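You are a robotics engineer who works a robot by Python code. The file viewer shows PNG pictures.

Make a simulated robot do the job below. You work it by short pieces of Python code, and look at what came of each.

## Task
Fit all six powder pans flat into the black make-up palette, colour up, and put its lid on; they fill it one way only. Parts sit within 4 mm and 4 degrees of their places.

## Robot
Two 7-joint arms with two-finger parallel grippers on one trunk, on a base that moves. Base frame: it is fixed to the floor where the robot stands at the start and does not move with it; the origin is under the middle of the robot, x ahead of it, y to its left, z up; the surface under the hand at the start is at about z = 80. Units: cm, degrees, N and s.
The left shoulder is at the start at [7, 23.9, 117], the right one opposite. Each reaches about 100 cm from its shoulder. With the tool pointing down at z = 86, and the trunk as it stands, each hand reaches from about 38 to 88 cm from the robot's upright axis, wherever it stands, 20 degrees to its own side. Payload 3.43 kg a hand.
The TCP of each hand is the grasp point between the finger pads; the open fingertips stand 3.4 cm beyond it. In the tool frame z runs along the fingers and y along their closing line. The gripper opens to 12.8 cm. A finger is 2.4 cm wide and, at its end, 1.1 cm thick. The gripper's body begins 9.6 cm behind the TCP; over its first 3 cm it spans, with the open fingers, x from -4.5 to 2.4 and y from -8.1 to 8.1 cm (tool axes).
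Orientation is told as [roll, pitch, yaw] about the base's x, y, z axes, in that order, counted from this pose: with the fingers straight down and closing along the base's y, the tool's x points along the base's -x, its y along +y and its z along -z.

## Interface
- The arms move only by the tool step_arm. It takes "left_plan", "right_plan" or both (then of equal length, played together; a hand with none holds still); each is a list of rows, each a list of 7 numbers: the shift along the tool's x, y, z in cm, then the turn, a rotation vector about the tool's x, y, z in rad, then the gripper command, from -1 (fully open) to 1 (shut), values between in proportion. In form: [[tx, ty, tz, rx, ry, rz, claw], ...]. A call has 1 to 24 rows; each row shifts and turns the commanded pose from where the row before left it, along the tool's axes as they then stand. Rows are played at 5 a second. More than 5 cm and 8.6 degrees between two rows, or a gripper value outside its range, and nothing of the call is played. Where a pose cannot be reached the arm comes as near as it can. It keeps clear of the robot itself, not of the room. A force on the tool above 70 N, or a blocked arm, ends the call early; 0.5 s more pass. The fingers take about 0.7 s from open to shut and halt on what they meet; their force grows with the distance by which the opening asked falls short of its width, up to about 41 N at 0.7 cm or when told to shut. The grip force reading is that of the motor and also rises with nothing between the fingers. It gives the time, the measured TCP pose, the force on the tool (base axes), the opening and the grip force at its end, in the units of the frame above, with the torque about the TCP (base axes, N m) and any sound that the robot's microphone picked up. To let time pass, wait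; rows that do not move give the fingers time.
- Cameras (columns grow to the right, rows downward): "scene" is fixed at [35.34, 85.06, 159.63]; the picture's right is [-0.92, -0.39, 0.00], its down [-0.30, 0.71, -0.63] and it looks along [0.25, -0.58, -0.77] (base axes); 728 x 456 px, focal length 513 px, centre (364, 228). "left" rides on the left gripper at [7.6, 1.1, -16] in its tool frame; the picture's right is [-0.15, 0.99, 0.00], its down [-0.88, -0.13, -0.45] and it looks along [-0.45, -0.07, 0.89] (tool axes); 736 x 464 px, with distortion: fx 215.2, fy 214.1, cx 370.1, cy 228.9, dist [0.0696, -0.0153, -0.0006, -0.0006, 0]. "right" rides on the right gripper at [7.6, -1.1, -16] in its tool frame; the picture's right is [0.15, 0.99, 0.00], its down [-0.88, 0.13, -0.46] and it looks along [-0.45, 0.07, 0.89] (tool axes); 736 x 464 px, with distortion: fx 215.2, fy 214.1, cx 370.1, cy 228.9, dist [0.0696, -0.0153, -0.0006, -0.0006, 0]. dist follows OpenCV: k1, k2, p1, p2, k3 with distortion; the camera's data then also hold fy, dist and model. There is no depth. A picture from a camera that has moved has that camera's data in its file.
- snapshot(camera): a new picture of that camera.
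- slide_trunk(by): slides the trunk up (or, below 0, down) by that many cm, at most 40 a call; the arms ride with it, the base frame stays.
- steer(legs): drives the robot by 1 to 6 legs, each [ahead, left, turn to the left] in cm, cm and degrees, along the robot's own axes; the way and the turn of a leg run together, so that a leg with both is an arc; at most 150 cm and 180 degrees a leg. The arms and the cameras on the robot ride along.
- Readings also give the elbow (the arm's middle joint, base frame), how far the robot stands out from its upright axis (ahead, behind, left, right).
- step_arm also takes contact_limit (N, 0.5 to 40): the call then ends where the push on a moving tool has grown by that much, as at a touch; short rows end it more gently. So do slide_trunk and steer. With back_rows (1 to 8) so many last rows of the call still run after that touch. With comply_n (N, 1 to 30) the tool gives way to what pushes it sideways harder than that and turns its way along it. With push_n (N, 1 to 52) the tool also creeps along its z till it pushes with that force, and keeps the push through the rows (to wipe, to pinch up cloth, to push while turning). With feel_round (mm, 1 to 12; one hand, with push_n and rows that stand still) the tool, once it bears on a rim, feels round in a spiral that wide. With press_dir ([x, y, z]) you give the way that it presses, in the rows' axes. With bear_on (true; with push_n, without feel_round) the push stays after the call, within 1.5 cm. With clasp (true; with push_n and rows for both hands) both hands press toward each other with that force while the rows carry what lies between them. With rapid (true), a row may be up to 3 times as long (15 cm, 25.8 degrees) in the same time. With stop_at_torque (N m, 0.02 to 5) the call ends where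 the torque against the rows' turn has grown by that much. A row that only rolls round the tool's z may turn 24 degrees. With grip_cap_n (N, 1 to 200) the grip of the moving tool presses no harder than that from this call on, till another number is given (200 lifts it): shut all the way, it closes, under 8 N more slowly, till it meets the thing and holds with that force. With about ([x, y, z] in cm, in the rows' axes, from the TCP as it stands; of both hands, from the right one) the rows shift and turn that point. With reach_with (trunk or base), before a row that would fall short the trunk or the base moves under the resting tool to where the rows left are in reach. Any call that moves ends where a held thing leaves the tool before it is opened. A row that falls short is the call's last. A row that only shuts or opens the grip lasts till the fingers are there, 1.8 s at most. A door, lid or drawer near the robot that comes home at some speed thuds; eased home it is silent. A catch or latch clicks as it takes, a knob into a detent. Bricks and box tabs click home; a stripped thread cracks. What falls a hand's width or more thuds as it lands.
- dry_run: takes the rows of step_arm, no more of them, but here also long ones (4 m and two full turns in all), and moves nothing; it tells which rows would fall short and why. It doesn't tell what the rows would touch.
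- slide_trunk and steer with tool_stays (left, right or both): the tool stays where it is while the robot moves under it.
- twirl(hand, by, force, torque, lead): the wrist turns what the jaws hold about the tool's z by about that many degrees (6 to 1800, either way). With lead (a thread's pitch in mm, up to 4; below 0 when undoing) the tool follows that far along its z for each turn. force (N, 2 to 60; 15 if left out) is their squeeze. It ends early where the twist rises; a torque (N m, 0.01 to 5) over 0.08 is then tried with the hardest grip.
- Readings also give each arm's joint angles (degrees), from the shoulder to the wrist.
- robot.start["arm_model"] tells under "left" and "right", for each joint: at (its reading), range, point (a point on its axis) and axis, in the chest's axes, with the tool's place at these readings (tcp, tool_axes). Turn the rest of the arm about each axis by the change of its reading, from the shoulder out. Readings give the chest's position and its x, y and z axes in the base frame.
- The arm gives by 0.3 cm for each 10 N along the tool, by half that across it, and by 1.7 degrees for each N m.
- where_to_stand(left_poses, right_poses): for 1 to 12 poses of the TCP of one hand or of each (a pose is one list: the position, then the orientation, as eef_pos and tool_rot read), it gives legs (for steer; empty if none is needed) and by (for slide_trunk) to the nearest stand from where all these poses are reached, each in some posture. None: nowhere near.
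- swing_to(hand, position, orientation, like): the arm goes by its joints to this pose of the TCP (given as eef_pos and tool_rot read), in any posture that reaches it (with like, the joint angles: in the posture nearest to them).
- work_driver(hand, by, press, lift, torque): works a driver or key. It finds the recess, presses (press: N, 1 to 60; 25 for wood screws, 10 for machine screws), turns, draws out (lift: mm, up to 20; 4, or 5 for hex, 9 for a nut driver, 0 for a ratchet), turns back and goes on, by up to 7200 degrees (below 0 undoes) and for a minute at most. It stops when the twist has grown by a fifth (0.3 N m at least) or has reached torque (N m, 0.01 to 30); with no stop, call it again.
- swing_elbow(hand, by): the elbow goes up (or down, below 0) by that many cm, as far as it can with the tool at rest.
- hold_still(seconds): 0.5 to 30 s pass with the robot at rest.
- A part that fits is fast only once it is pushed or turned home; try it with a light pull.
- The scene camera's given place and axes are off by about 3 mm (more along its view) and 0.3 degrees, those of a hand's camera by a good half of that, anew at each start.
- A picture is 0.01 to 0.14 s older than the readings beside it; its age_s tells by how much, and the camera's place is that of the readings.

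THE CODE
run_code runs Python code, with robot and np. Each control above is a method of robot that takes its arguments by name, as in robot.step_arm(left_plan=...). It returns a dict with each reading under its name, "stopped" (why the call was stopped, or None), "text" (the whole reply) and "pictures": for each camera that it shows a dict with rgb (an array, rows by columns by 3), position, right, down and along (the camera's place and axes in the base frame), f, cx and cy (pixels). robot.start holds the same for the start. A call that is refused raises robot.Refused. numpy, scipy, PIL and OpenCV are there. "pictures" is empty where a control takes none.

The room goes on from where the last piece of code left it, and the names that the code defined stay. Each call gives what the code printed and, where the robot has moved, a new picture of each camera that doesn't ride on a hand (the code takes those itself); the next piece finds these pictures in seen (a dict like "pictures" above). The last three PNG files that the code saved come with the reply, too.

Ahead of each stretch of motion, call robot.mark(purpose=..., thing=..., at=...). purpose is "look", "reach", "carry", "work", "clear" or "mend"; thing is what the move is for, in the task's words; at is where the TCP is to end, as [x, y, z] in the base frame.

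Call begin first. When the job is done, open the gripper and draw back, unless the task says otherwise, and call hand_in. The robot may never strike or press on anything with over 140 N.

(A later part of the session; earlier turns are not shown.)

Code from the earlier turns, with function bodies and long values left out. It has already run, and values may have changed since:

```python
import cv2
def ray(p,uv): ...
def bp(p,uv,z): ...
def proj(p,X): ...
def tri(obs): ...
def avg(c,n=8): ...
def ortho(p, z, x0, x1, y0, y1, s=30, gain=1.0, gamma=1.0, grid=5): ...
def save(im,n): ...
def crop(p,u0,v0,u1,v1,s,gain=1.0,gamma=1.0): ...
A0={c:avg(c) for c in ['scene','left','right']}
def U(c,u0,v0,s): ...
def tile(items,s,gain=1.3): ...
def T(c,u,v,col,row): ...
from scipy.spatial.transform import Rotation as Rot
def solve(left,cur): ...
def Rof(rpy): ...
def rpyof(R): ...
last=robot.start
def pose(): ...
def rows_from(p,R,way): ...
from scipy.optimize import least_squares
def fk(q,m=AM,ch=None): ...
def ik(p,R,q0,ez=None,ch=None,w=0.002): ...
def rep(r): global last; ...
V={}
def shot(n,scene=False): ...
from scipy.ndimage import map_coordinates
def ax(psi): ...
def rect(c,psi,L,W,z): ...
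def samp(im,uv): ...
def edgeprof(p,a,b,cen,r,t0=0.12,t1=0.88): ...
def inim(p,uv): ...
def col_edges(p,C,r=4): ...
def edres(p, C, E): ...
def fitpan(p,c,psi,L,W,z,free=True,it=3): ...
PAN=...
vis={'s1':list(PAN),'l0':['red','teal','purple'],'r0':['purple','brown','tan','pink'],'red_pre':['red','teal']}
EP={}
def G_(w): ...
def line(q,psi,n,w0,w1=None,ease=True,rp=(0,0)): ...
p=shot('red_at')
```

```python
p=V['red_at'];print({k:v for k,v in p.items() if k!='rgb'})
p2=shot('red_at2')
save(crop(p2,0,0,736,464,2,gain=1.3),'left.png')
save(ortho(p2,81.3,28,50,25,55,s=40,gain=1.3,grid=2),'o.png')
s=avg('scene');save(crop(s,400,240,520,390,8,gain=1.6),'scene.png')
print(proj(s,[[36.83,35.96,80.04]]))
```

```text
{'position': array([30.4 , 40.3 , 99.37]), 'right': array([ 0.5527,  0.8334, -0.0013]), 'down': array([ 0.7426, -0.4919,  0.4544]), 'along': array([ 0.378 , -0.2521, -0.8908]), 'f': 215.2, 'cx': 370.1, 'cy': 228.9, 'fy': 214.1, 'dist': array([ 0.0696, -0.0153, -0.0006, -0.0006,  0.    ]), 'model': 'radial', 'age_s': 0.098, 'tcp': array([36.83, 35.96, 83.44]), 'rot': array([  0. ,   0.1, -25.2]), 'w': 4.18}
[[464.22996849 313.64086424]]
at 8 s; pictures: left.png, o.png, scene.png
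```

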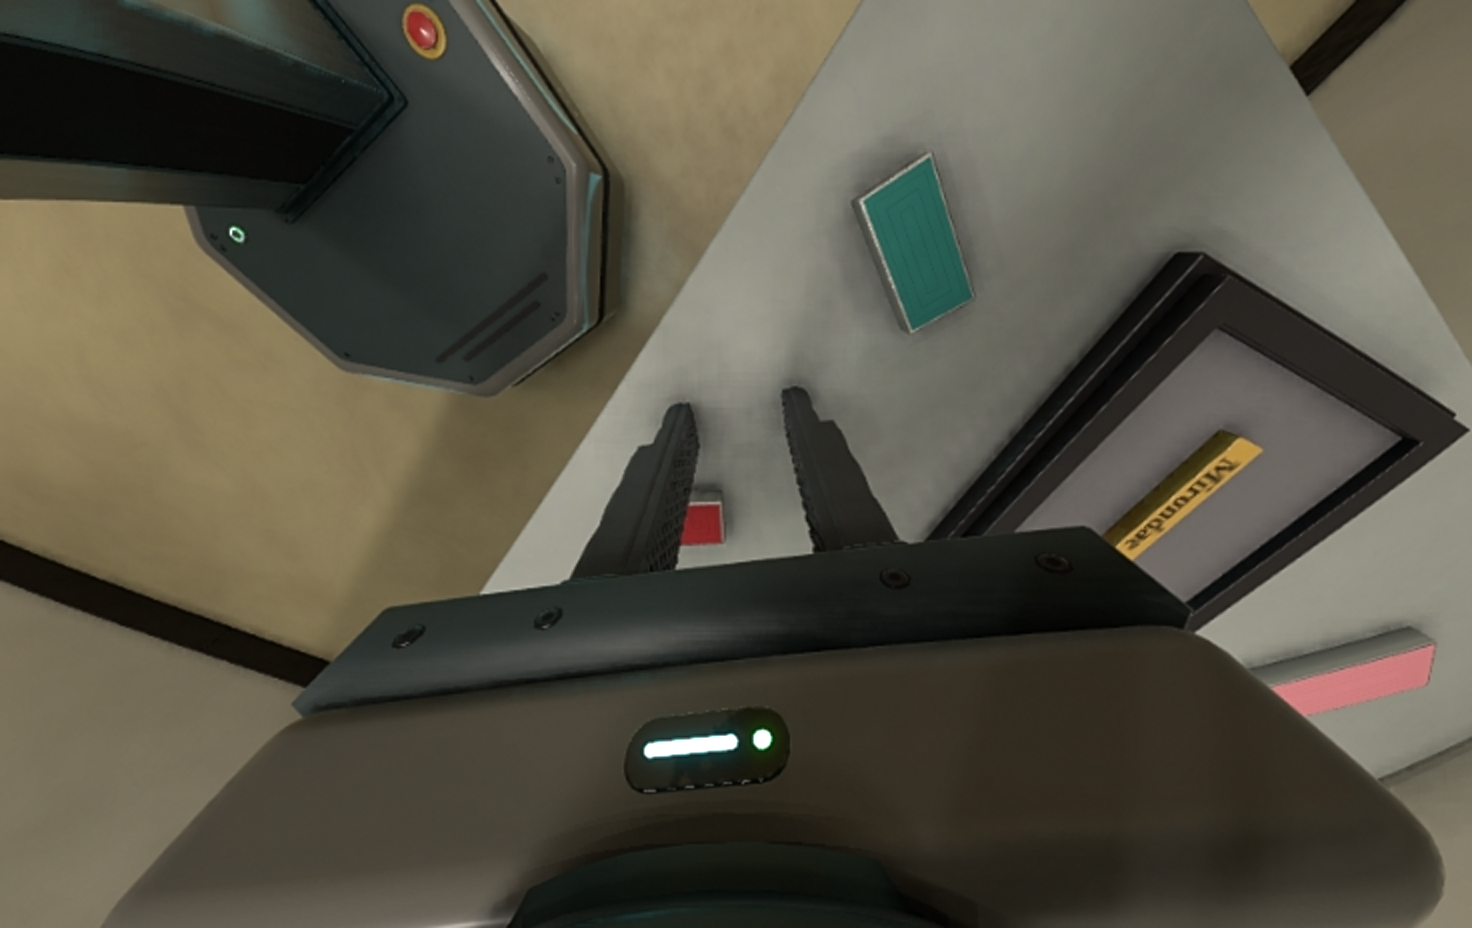

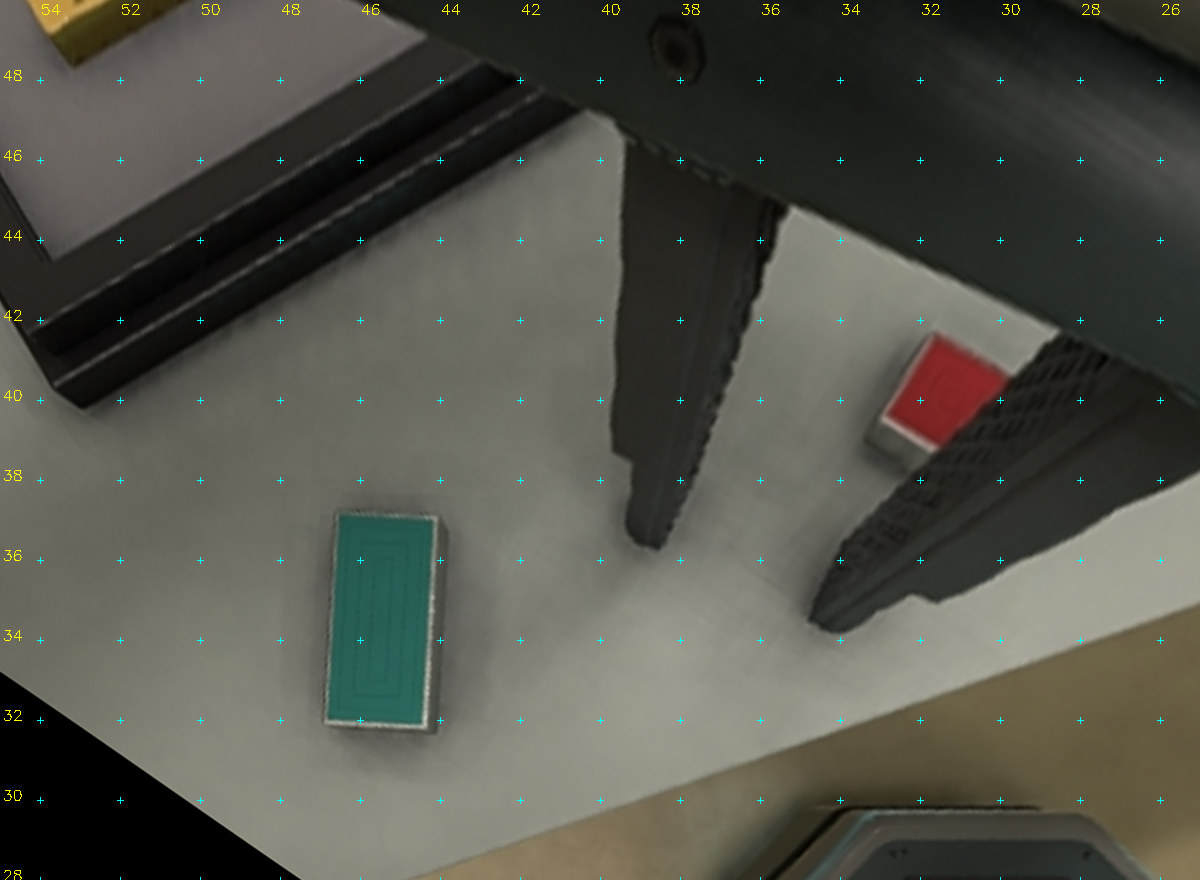

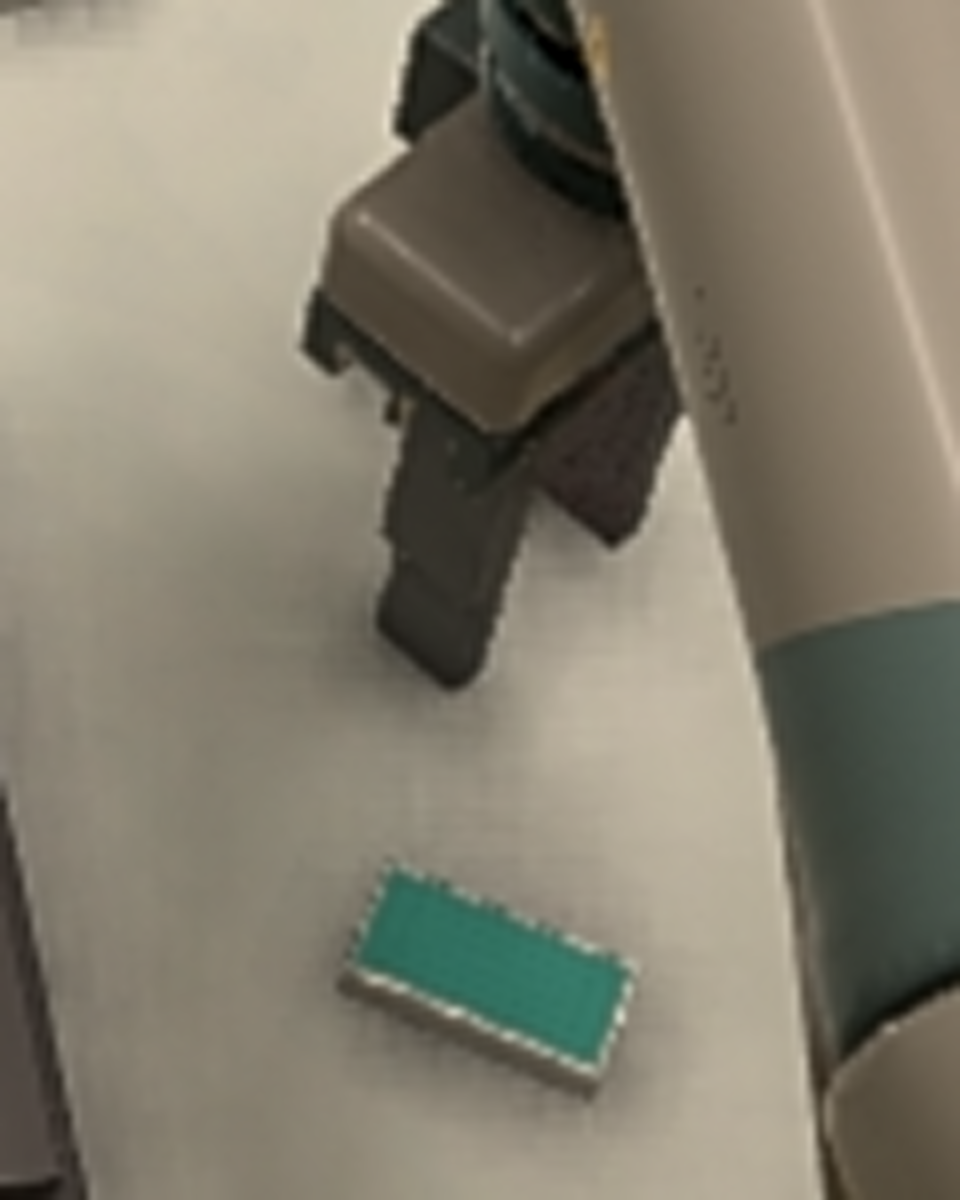

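```python
p=V['red_at2']
for z in [81.0,81.2,81.4]:
    x,E,e=fitpan(p,[34.55,45.5],86.6,5.16,2.36,z);print(z,'teal',x.round(2),round(e,2))
    x,E,e=fitpan(V['red_pre'],[34.55,45.5],86.6,5.16,2.36,z);print(z,'teal pre',x.round(2),round(e,2))
    x,E,e=fitpan(V['l0'],[34.55,45.5],86.6,5.16,2.36,z);print(z,'teal l0',x.round(2),round(e,2))
C=rect([40.1,31.25],-30,2.36,2.36,81.3);E=col_edges(p,C,3);print([len(e) for e in E])
im=crop(p,320,230,390,290,14,gain=1.3)
for e in E:
    for q in e: cv2.circle(im,(int((q[0]-320+.5)*14),int((q[1]-230+.5)*14)),2,(0,255,0),-1)
save(im,'left.png')
print(bp(p,[(280+(560+.5)/7-.5,140+(786+.5)/7-.5),(280+(568+.5)/7-.5,140+(918+.5)/7-.5),(280+(450+.5)/7-.5,140+(792+.5)/7-.5),(280+(425+.5)/7-.5,140+(927+.5)/7-.5)],81.3))
```

```text
81.0 teal [34.58 45.59 86.66  5.22  2.41] 0.05
81.0 teal pre [34.6  45.59 86.68  5.21  2.41] 0.05
81.0 teal l0 [34.66 45.52 86.44  5.17  2.4 ] 0.09
81.2 teal [34.54 45.53 86.66  5.16  2.38] 0.05
81.2 teal pre [34.56 45.54 86.68  5.17  2.39] 0.05
81.2 teal l0 [34.64 45.54 86.44  5.15  2.39] 0.09
81.4 teal [34.49 45.47 86.66  5.11  2.36] 0.05
81.4 teal pre [34.53 45.5  86.68  5.13  2.37] 0.05
81.4 teal l0 [34.62 45.56 86.44  5.13  2.38] 0.09
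[12, 14, 17, 2]
[[39.63936355 32.88506367 81.3       ]
 [41.63210988 31.64651467 81.3       ]
 [38.85642255 31.52201099 81.3       ]
 [40.58605176 29.77392111 81.3       ]]
at 8 s; pictures: left.png
```

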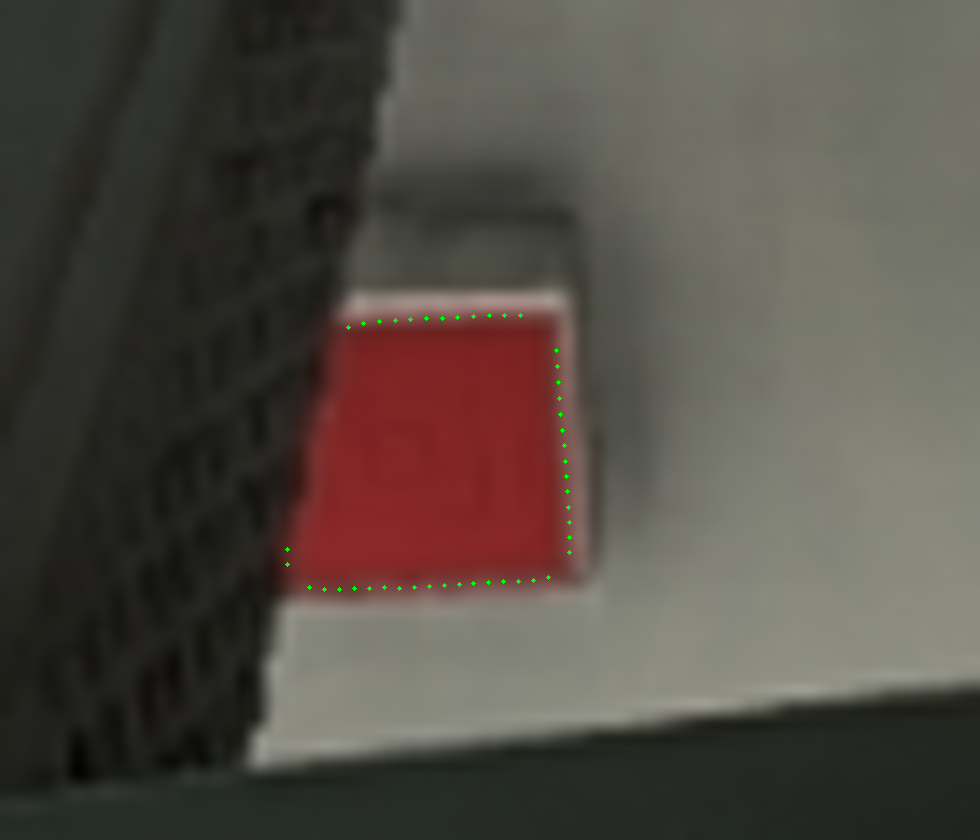

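```python
def arc(q,psi,ztop,w0,w1=None,up=1.5,down=1.5,vmax=4.2,rmax=8.0,acc=1.1,v0=0.45,v1=0.45,rp=(0,0)):
    # straight up by 'up', rounded corners at ztop, straight down by 'down'
    p,R=pose();q=np.array(q,float);w1=w0 if w1 is None else w1
    r0=rpyof(R);dpsi=psi-r0[2];D=np.linalg.norm((q-p)[:2]);h=(q-p)*[1,1,0]/max(D,1e-6)
    a=np.array([p[0],p[1],ztop]);b=np.array([q[0],q[1],ztop]);a0=p+[0,0,min(up,ztop-p[2])];b1=q+[0,0,min(down,ztop-q[2])]
    k=min(D/2,9);t=np.linspace(0,1,60)[:,None]
    seg=lambda x,y:x+(y-x)*t
    bz=lambda x,y,z:(1-t)**2*x+2*t*(1-t)*y+t*t*z
    X=np.vstack([seg(p,a0),bz(a0,a,a+h*k),seg(a+h*k,b-h*k),bz(b-h*k,b,b1),seg(b1,q)])
    fr=((X-p)@h)/max(D,1e-6)
    ds=np.maximum(np.linalg.norm(np.diff(X,axis=0),axis=1),np.abs(np.diff(fr))*abs(dpsi)*vmax/rmax)+1e-9
    s=np.r_[0,np.cumsum(ds)]
    v=np.minimum(vmax,np.minimum(np.sqrt(v0**2+2*acc*s),np.sqrt(v1**2+2*acc*(s[-1]-s))))
    T_=np.r_[0,np.cumsum(ds/((v[1:]+v[:-1])/2))];n=int(np.ceil(T_[-1]));way=[]
    for ti in np.linspace(0,T_[-1],n+1)[1:]:
        x=np.array([np.interp(ti,T_,X[:,j]) for j in range(3)]);f=float(np.interp(ti,T_,fr))
        way.append((x,Rof([r0[0]*(1-f)+rp[0]*f,r0[1]*(1-f)+rp[1]*f,r0[2]+dpsi*f]),G_(w0+(w1-w0)*np.clip((f-0.1)/0.6,0,1))))
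    return rows_from(p,R,way)
def play(rows,**kw):
    for i in range(0,len(rows),24):
        r=rep(robot.step_arm(left_plan=rows[i:i+24],**kw))
        if r['stopped']: break
    return r
robot.mark(purpose='mend',thing='red powder pan',at=[40.15,31.1,83.6])
rows=arc([40.15,31.1,85.8],-30,86.8,4.2,4.8,up=1.8,down=0.2);print(len(rows));print(robot.dry_run(left_plan=rows)['text'])
play(rows)
p=shot('red_pre2')
x,E,e=fitpan(p,[40.15,31.1],-30,2.38,2.38,81.05);print(x.round(2),[len(i) for i in E],e)
save(crop(p,280,140,460,290,7,gain=1.4),'left.png')
```

```text
5
every row is in reach
t 9.7 pos [39.99, 31.16, 85.75] rot [0.3, -0.4, -30.1] F [0.2, 0.3, 0.0] T [0.0, 0.01, -0.02] w 4.82 gf 0.1 q [53.0, 64.2, -60.7, 138.9, 75.7, -98.0, 39.5] stop None
  > left joints allow a turn about the tool's z of: [210.0, -130.0]
[ 40.17  31.21 -30.99   2.37   2.39] [18, 16, 17, 16] 0.08874826635283842
at 10 s; pictures: scene, left.png
```

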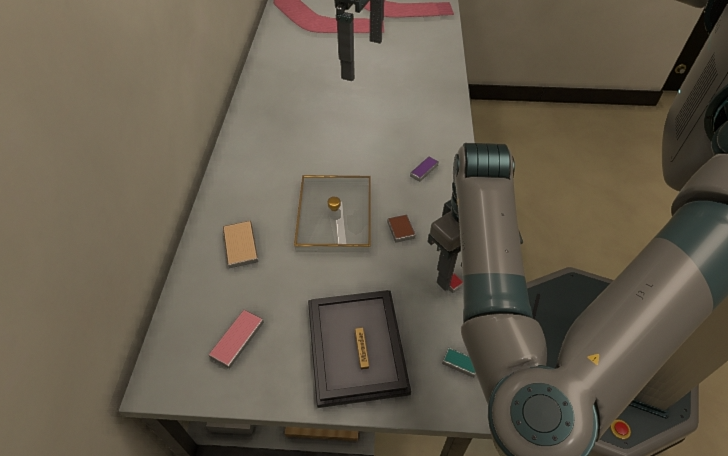

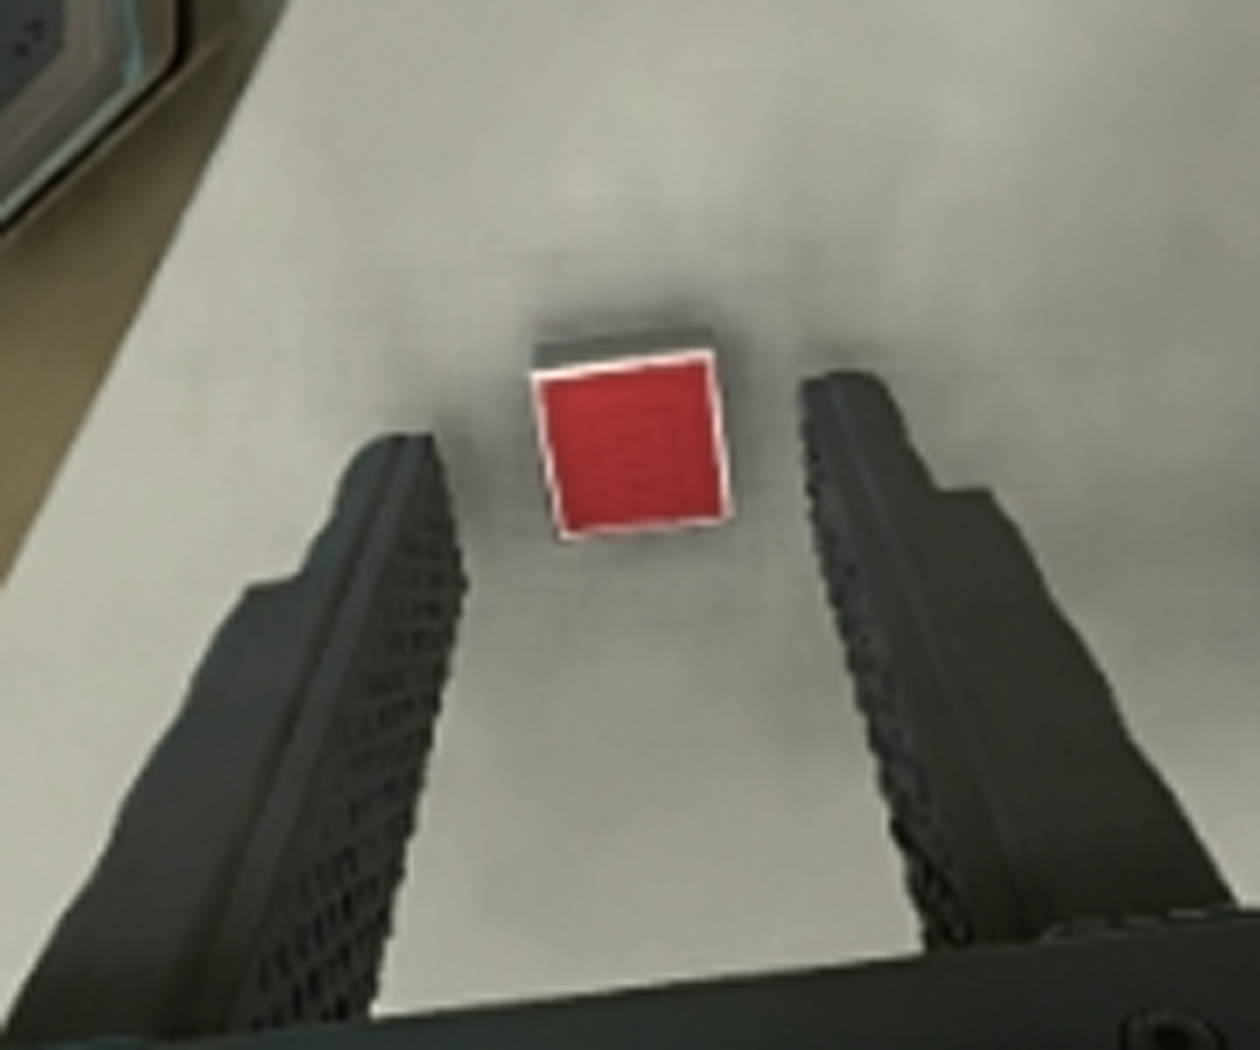

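```python
CMD=[np.array([40.09,31.18,85.73]),Rof([0,-0.3,-30.2])]
def pose(): return CMD[0].copy(),CMD[1].copy()
def meas(): return np.array(last['left_eef_pos'],float),Rof(last['left_tool_rot'])
def play(rows,**kw):
    for i in range(0,len(rows),24):
        r=rep(robot.step_arm(left_plan=rows[i:i+24],**kw))
        if r['stopped']:
            CMD[0],CMD[1]=meas();break
        for w in rows[i:i+24]:
            CMD[0]=CMD[0]+CMD[1]@np.array(w[:3]);CMD[1]=CMD[1]@Rot.from_rotvec(w[3:6]).as_matrix()
    print('  err',(meas()[0]-CMD[0]).round(2),(rpyof(meas()[1])-rpyof(CMD[1])).round(2))
    return r
robot.mark(purpose='reach',thing='red powder pan',at=[40.17,31.21,83.5])
play(line([40.17,31.21,83.65],-31,4,4.8,4.2)+[[0,0,0.1,0,0,0,G_(4.2)]]*7,contact_limit=2.5)
p=shot('red_at3')
x,E,e=fitpan(p,[40.17,31.21],-31,2.38,2.38,81.05);print(x.round(2),[len(i) for i in E],e)
save(crop(p,280,140,460,290,7,gain=1.4),'left.png')
```

```text
t 12.2 pos [40.1, 31.26, 83.46] rot [0.1, 0.1, -31.1] F [-0.3, -0.7, 0.4] T [-0.07, 0.02, 0.0] w 4.24 gf 0.1 q [50.6, 63.8, -62.2, 137.4, 72.4, -96.3, 37.4] stop stopped in row 9 (left hand): the force on the tool changed by as much as was asked; the commanded pose now lies on the row's line, as far along as the tool got
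  > left joints allow a turn about the tool's z of: [210.0, -140.0]
  > stopped in row 9 (left hand): the force on the tool changed by as much as was asked; the commanded pose now lies on the row's line, as far along as the tool got
  err [0. 0. 0.] [0. 0. 0.]
[ 40.17  31.24 -31.03   2.36   2.39] [20, 18, 18, 18] 0.08344460254593551
at 12 s; pictures: scene, left.png
```

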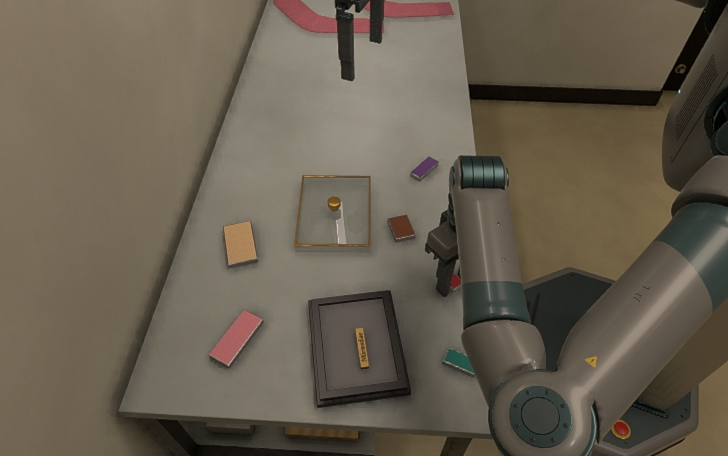

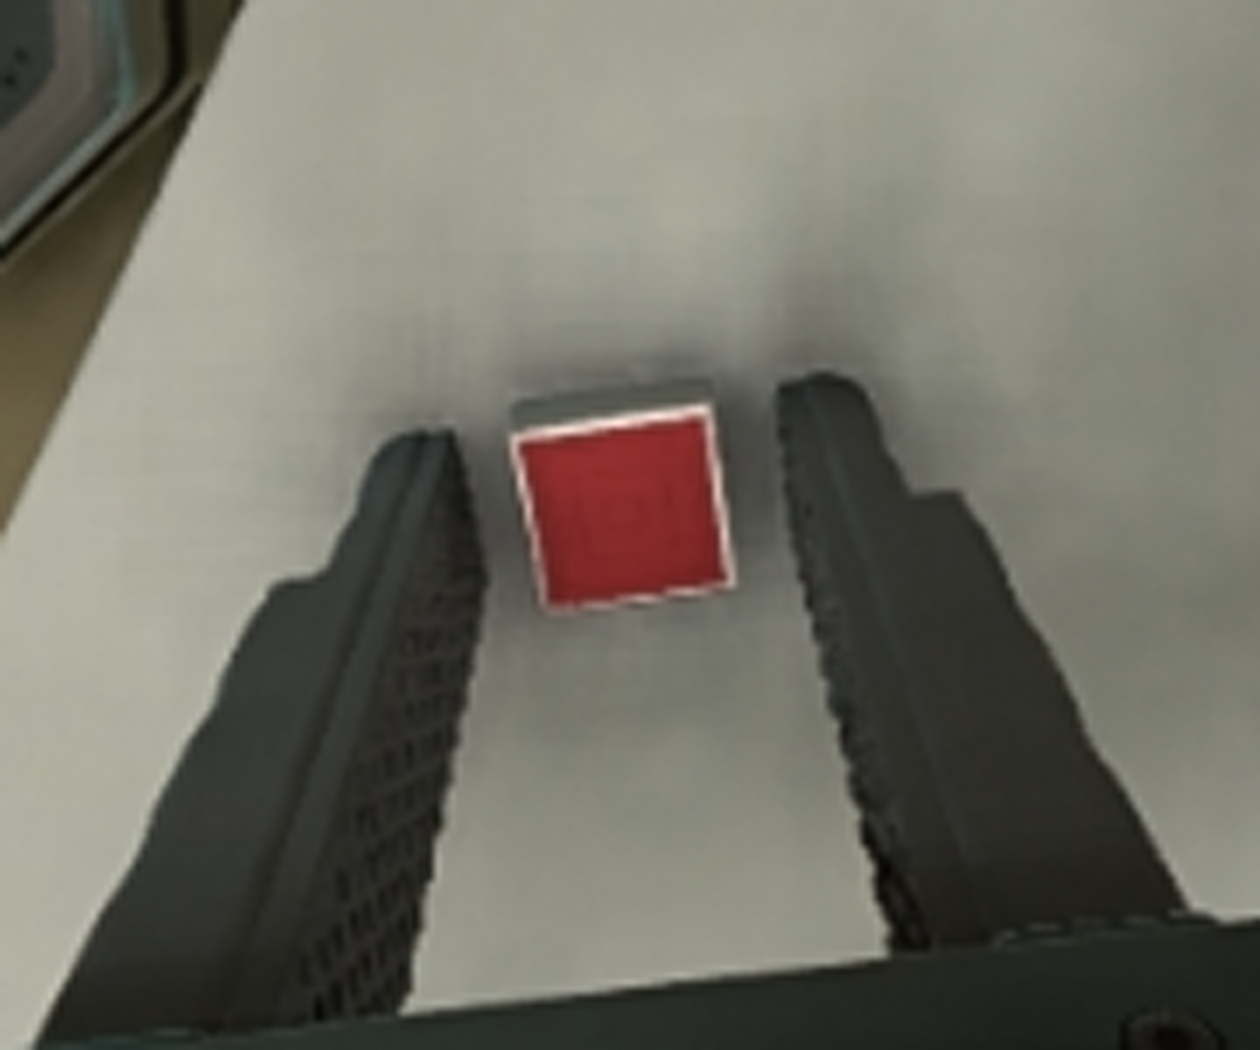

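```python
CMD[0]=np.array([40.17,31.21,83.44]);CMD[1]=Rof([0,0,-31])
def play(rows,**kw):
    for i in range(0,len(rows),24):
        r=rep(robot.step_arm(left_plan=rows[i:i+24],**kw));pts=[(CMD[0].copy(),CMD[1].copy())]
        for w in rows[i:i+24]:
            CMD[0]=CMD[0]+CMD[1]@np.array(w[:3]);CMD[1]=CMD[1]@Rot.from_rotvec(w[3:6]).as_matrix();pts.append((CMD[0].copy(),CMD[1].copy()))
        if r['stopped']:
            m=meas()[0];best=None
            for (a,Ra),(b,Rb) in zip(pts[:-1],pts[1:]):
                t=np.clip((m-a)@(b-a)/max((b-a)@(b-a),1e-9),0,1);x=a+t*(b-a);d=np.linalg.norm(x-m)
                if best is None or d<best[0]: best=(d,x,Rb)
            CMD[0],CMD[1]=best[1],best[2];break
    print('  err',(meas()[0]-CMD[0]).round(2),(rpyof(meas()[1])-rpyof(CMD[1])).round(2))
    return r
PAL=dict(c=np.array([51.6,49.35]),psi=30.7,Lr=15.5,Wr=11.3,Lu=17.8,Wu=13.6,Lb=19.0,Wb=14.8,zr=82.0,zb=81.0,zf=81.5,zbar=82.5,Lbar=7.0,Wbar=1.4)
def uv2w(u,v,z,pal=None):
    pal=pal or PAL;a,b=ax(pal['psi']);return np.r_[pal['c'],z]+a*u+b*v
def w2uv(X,pal=None):
    pal=pal or PAL;a,b=ax(pal['psi']);d=np.asarray(X)[...,:2]-pal['c'];return np.stack([d@a[:2],d@b[:2]],-1)
def portho(p,z,s=55,gain=2.0,gamma=0.8,ur=(-11,11),vr=(-9,9),lines=True):
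    # picture: right = +u, down = +v
    us=np.arange(ur[0],ur[1],1/s);vs=np.arange(vr[0],vr[1],1/s);Uu,Vv=np.meshgrid(us,vs);a,b=ax(PAL['psi'])
    X=np.r_[PAL['c'],z]+Uu[...,None]*a+Vv[...,None]*b
    uv=proj(p,X.reshape(-1,3)).reshape(Uu.shape+(2,)).astype(np.float32)
    im=cv2.remap(p['rgb'].astype(np.float32),uv[...,0],uv[...,1],cv2.INTER_CUBIC)
    im=(255*np.clip(im*gain/255,0,1)**gamma).astype(np.uint8).copy()
    if lines:
        for i in range(12):
            for j in range(9):
                cv2.drawMarker(im,(int(round((i*1.4-7.7-ur[0])*s)),int(round((j*1.4-5.6-vr[0])*s))),(0,255,255),cv2.MARKER_CROSS,7,1)
    return im
for i,v in enumerate(['red_at3','l0','red_at2']): save(portho(V[v],82.0),'o%d.png'%i)
```

```text
at 12 s; pictures: o0.png, o1.png, o2.png
```

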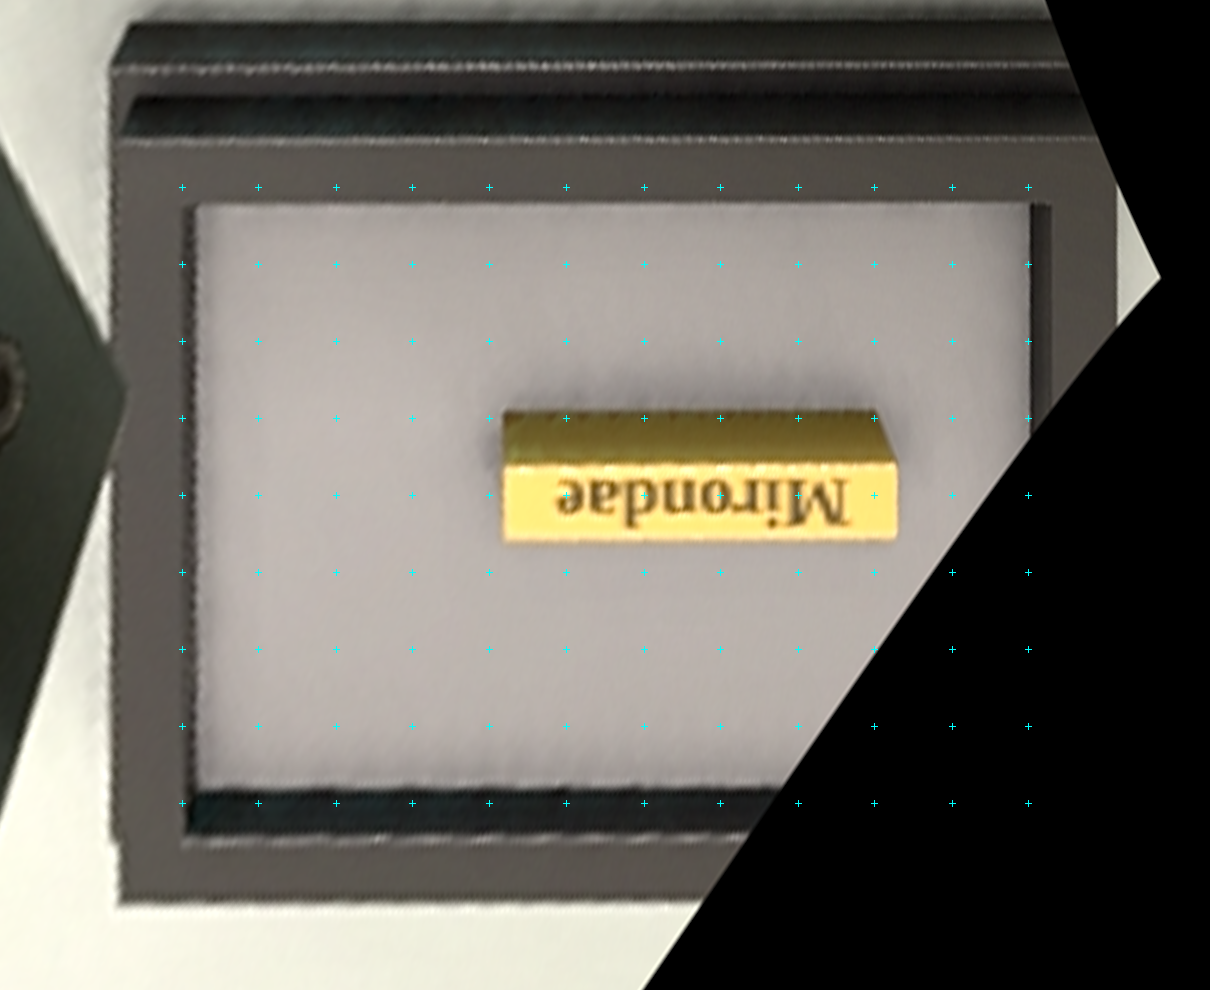

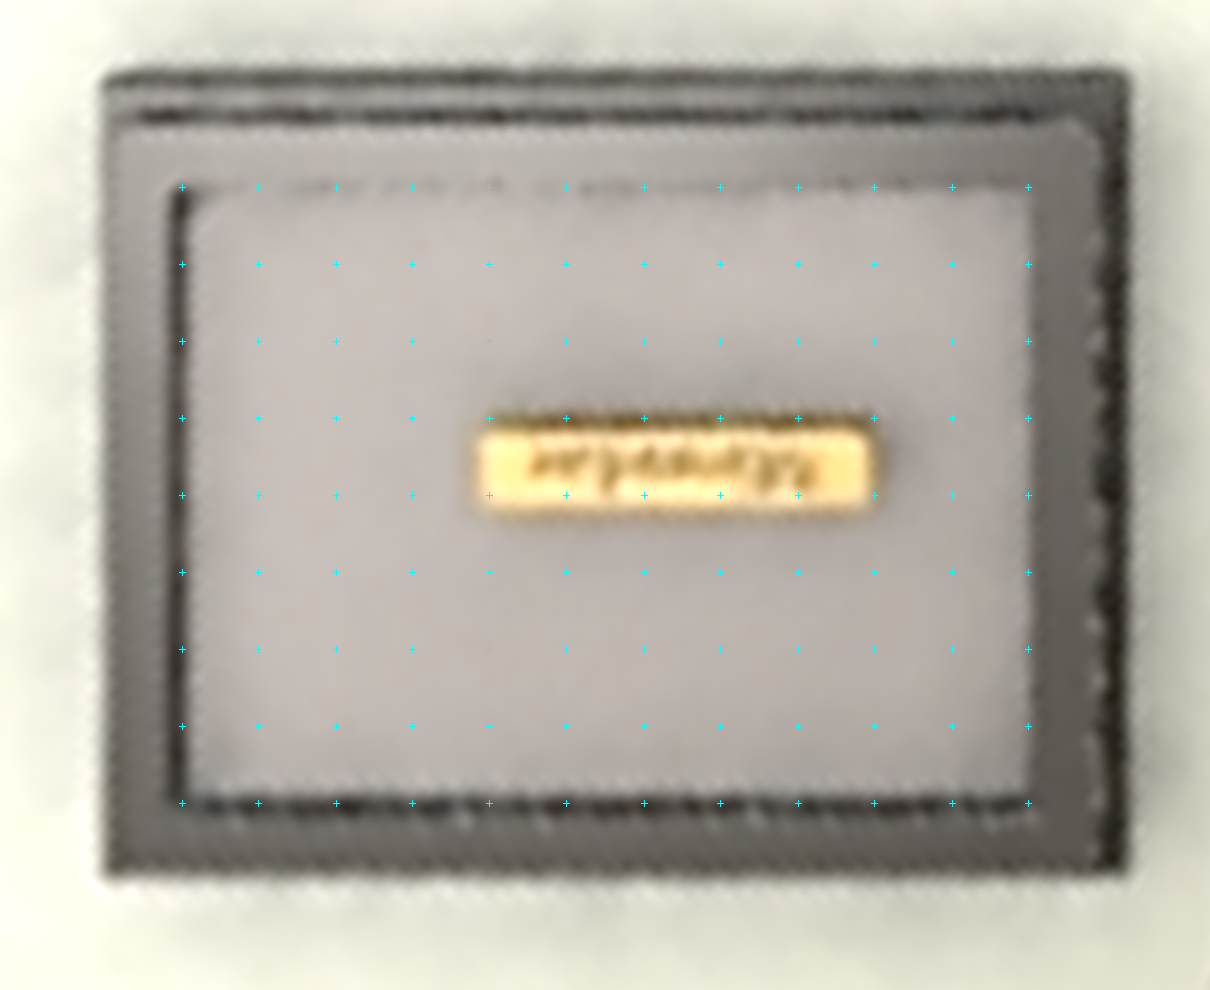

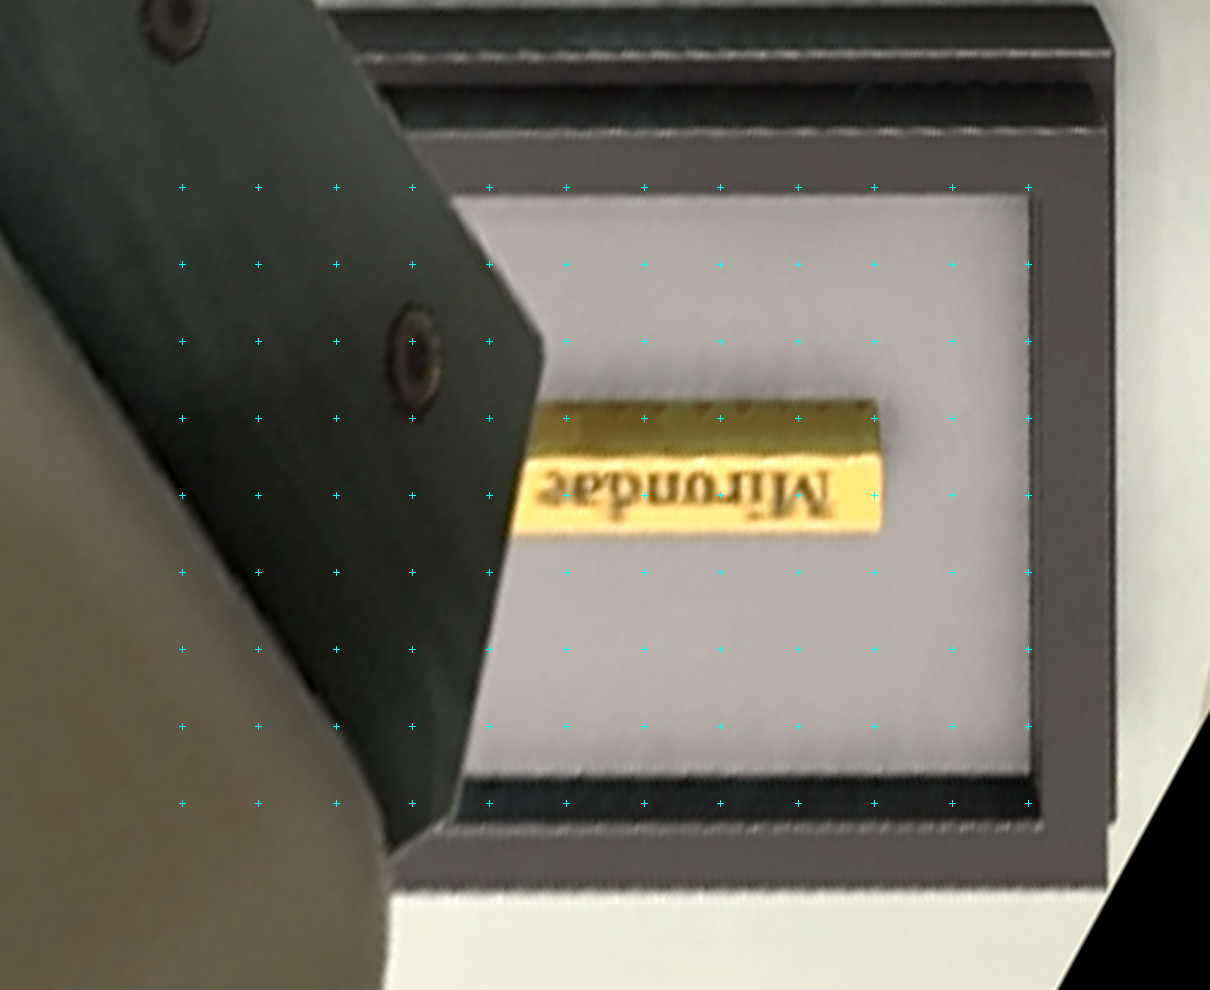

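```python
from scipy.ndimage import gaussian_filter1d
def hits(o,X,box,m=0.0,eps=0.06):
    c,Rb,h=box;oo=(o-c)@Rb;d=(X-o)@Rb;h=np.array(h)+m
    with np.errstate(divide='ignore',invalid='ignore'):
        t1=(-h-oo)/d;t2=(h-oo)/d
    tn=np.minimum(t1,t2).max(1);tf=np.maximum(t1,t2).min(1)
    return (tn<tf)&(tn<1-eps/np.linalg.norm(d,axis=1))&(tf>0)
def box(c,psi,L,W,z0,z1):
    u,v=ax(psi);return (np.array([c[0],c[1],(z0+z1)/2]),np.c_[u,v,[0,0,1]],(L/2,W/2,(z1-z0)/2))
def fingers(p):
    if 'tcp' not in p: return []
    R=Rof(p['rot']);w=p['w'];B=[]
    for s in (-1,1):
        B.append((p['tcp']+R@[0,s*(w/2+0.55),2.0],R,(1.2,0.55,1.4)));B.append((p['tcp']+R@[0,s*(w/2+0.95),-4.5],R,(1.5,0.95,5.2)))
    return B
BODY=np.array([(0,470),(50,460),(140,345),(165,315),(190,298),(560,254),(592,272),(602,312),(736,440),(736,470)],np.float32)
def bodyhit(p,uv): return np.array([cv2.pointPolygonTest(BODY,(float(a),float(b)),True)>-4 for a,b in uv]) if 'tcp' in p else np.zeros(len(uv),bool)
V['l0'].update(tcp=np.array(robot.start['left_eef_pos']),rot=np.array(robot.start['left_tool_rot']),w=12.8)
def palrects(P_):
    c,s=P_['c'],P_['psi'];cb=uv2w(P_.get('ub',1.4),P_.get('vb',-0.7),0,P_)
    return dict(rt=rect(c,s,P_['Lr'],P_['Wr'],P_['zr']),rf=rect(c,s,P_['Lr'],P_['Wr'],P_['zf']),ut=rect(c,s,P_['Lu'],P_['Wu'],P_['zr']),bt=rect(c,s,P_['Lb'],P_['Wb'],P_['zb']),bb=rect(c,s,P_['Lb'],P_['Wb'],P_.get('zt',80.0)),gt=rect(cb,s,P_['Lbar'],P_['Wbar'],P_['zbar']),gb=rect(cb,s,P_['Lbar'],P_['Wbar'],P_['zf']))
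def paledges(p,P_,occ=(),r=3.0):
    RS=palrects(P_);o=p['position'];out={}
    pb=[box(P_['c'],P_['psi'],P_['Lu'],P_['Wu'],P_['zb'],P_['zr'])]
    barb=box(uv2w(P_.get('ub',1.4),P_.get('vb',-0.7),0,P_),P_['psi'],P_['Lbar'],P_['Wbar'],P_['zf'],P_['zbar'])
    def off(Ca,Cb,i):
        m=(Ca[i]+Ca[(i+1)%4])/2;cen=Ca.mean(0);t=proj(p,Ca[(i+1)%4])[0]-proj(p,Ca[i])[0]
        t=proj(p,m+(Ca[(i+1)%4]-Ca[i])*.01)[0]-proj(p,m)[0];N=np.array([-t[1],t[0]]);N/=np.linalg.norm(N)
        if (proj(p,m+(m-cen)*.01)[0]-proj(p,m)[0])@N<0:N=-N
        return (proj(p,(Cb[i]+Cb[(i+1)%4])/2)[0]-proj(p,m)[0])@N
    for name,C in RS.items():
        E=[]
        for i in range(4):
            ok=False;sg=1;ch=np.array([1,1,1])/3;extra=[]
            if name=='rt': ok=off(C,RS['rf'],i)>0.3;sg=-1;extra=[barb]
            if name=='rf': ok=off(RS['rt'],C,i)<-2.0;sg=-1;extra=[barb]
            if name=='ut': ok=off(C,RS['bt'],i)<-0.5
            if name=='bt': ok=off(C,RS['ut'],i)<-1.5 and off(C,RS['bb'],i)<-0.3
            if name=='bb': ok=off(C,RS['bt'],i)<-2.0
            if name=='gt': ok=off(C,RS['gb'],i)<-0.2 or off(C,RS['gb'],i)>2.5;sg=-1;ch=np.array([.5,.5,0])
            if name=='gb': ok=off(C,RS['gt'],i)<-2.5;ch=np.array([0,0.3,.7])
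            pts=[]
            if ok:
                a,b=C[i],C[(i+1)%4];Ln=np.linalg.norm(b-a);t0=min(0.25,0.9/Ln) if name[0]!='g' else min(0.25,0.4/Ln)
                uv,N,s,pr=edgeprof(p,a,b,C.mean(0),r+1,t0,1-t0);X=a+(b-a)*np.linspace(t0,1-t0,len(uv))[:,None]
                bad=bodyhit(p,uv)|np.array([not inim(p,q) for q in uv])
                for B in list(occ)+fingers(p)+extra: bad|=hits(o,X,B,m=0.3 if B is not barb else 0.2,eps=-0.3)
                f=pr@ch;g=sg*gaussian_filter1d(f,2.0,axis=1,order=1,mode='nearest')*5
                for k in range(0,len(uv)-3,4):
                    if bad[k:k+4].any(): continue
                    gg=g[k:k+4].mean(0);j=5+np.argmax(gg[5:-5])
                    if gg[j]<6 or j in(5,len(gg)-6): continue
                    w=np.clip(gg[max(0,j-6):j+7]-0.5*gg[j],0,None);sj=(w@s[max(0,j-6):j+7])/w.sum()
                    pts.append(uv[k:k+4].mean(0)+N[k:k+4].mean(0)*sj)
            E.append(np.array(pts).reshape(-1,2))
        out[name]=E
    return out
def cam(p,x,dv=None):
    # x: shift (cm) and turn (deg) in the camera's own axes
    q=dict(p);M=np.c_[p['right'],p['down'],p['along']];Uu,_,Vt=np.linalg.svd(M);M=Uu@Vt
    q['position']=p['position']+M@x[:3];M=M@Rot.from_rotvec(np.radians(x[3:6])).as_matrix()
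    if dv is not None:
        c=p['tcp'];Rv=Rot.from_rotvec(np.radians(dv[3:6])).as_matrix();q['position']=c+Rv@(q['position']-c)+dv[:3];M=Rv@M
    q['right'],q['down'],q['along']=M.T
    return q
def drawE(p,EE,u0,v0,u1,v1,s,gain=1.8):
    im=crop(p,u0,v0,u1,v1,s,gain=gain,gamma=0.85)
    for E in EE:
        for e in E:
            for q in e: cv2.circle(im,(int((q[0]-u0+.5)*s),int((q[1]-v0+.5)*s)),2,(0,255,0),-1)
    return im
PAL.update(c=np.array([51.65,49.4]),zr=82.25,zf=81.6,zbar=82.55,zb=81.3,Lu=17.9,Wu=13.7)
EL={v:paledges(V[v],PAL,r=3.5) for v in ['l0','red_pre','red_at2','red_pre2','red_at3','r0','s1']}
for v in EL: print(v,{k:[len(e) for e in E] for k,E in EL[v].items()})
save(drawE(V['red_at3'],EL['red_at3'].values(),450,50,736,330,4),'o0.png')
save(drawE(V['red_pre'],EL['red_pre'].values(),410,110,650,300,5),'o1.png')
```

```text
l0 {'rt': [6, 0, 0, 0], 'rf': [0, 0, 0, 0], 'ut': [0, 0, 0, 0], 'bt': [0, 0, 0, 0], 'bb': [0, 0, 0, 0], 'gt': [0, 0, 6, 1], 'gb': [0, 0, 0, 0]}
red_pre {'rt': [12, 0, 0, 0], 'rf': [0, 0, 11, 0], 'ut': [0, 0, 14, 0], 'bt': [0, 25, 0, 0], 'bb': [20, 0, 0, 0], 'gt': [5, 1, 6, 0], 'gb': [5, 0, 0, 0]}
red_at2 {'rt': [24, 0, 0, 0], 'rf': [0, 23, 25, 0], 'ut': [0, 0, 33, 0], 'bt': [0, 33, 0, 0], 'bb': [38, 0, 0, 0], 'gt': [12, 1, 12, 0], 'gb': [12, 0, 0, 0]}
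red_pre2 {'rt': [52, 0, 0, 0], 'rf': [0, 0, 46, 0], 'ut': [0, 0, 44, 0], 'bt': [0, 0, 0, 10], 'bb': [60, 0, 0, 0], 'gt': [25, 1, 24, 0], 'gb': [23, 0, 0, 0]}
red_at3 {'rt': [61, 0, 0, 0], 'rf': [0, 0, 38, 8], 'ut': [0, 0, 35, 0], 'bt': [0, 0, 0, 4], 'bb': [68, 0, 0, 0], 'gt': [29, 2, 28, 0], 'gb': [27, 0, 0, 0]}
r0 {'rt': [20, 0, 0, 16], 'rf': [0, 0, 0, 0], 'ut': [0, 0, 0, 0], 'bt': [0, 0, 0, 0], 'bb': [0, 0, 0, 21], 'gt': [0, 0, 10, 1], 'gb': [0, 0, 0, 1]}
s1 {'rt': [0, 15, 0, 0], 'rf': [0, 0, 0, 0], 'ut': [0, 0, 0, 0], 'bt': [23, 0, 22, 0], 'bb': [0, 20, 0, 0], 'gt': [8, 0, 0, 1], 'gb': [0, 0, 0, 0]}
at 12 s; pictures: o0.png, o1.png
```

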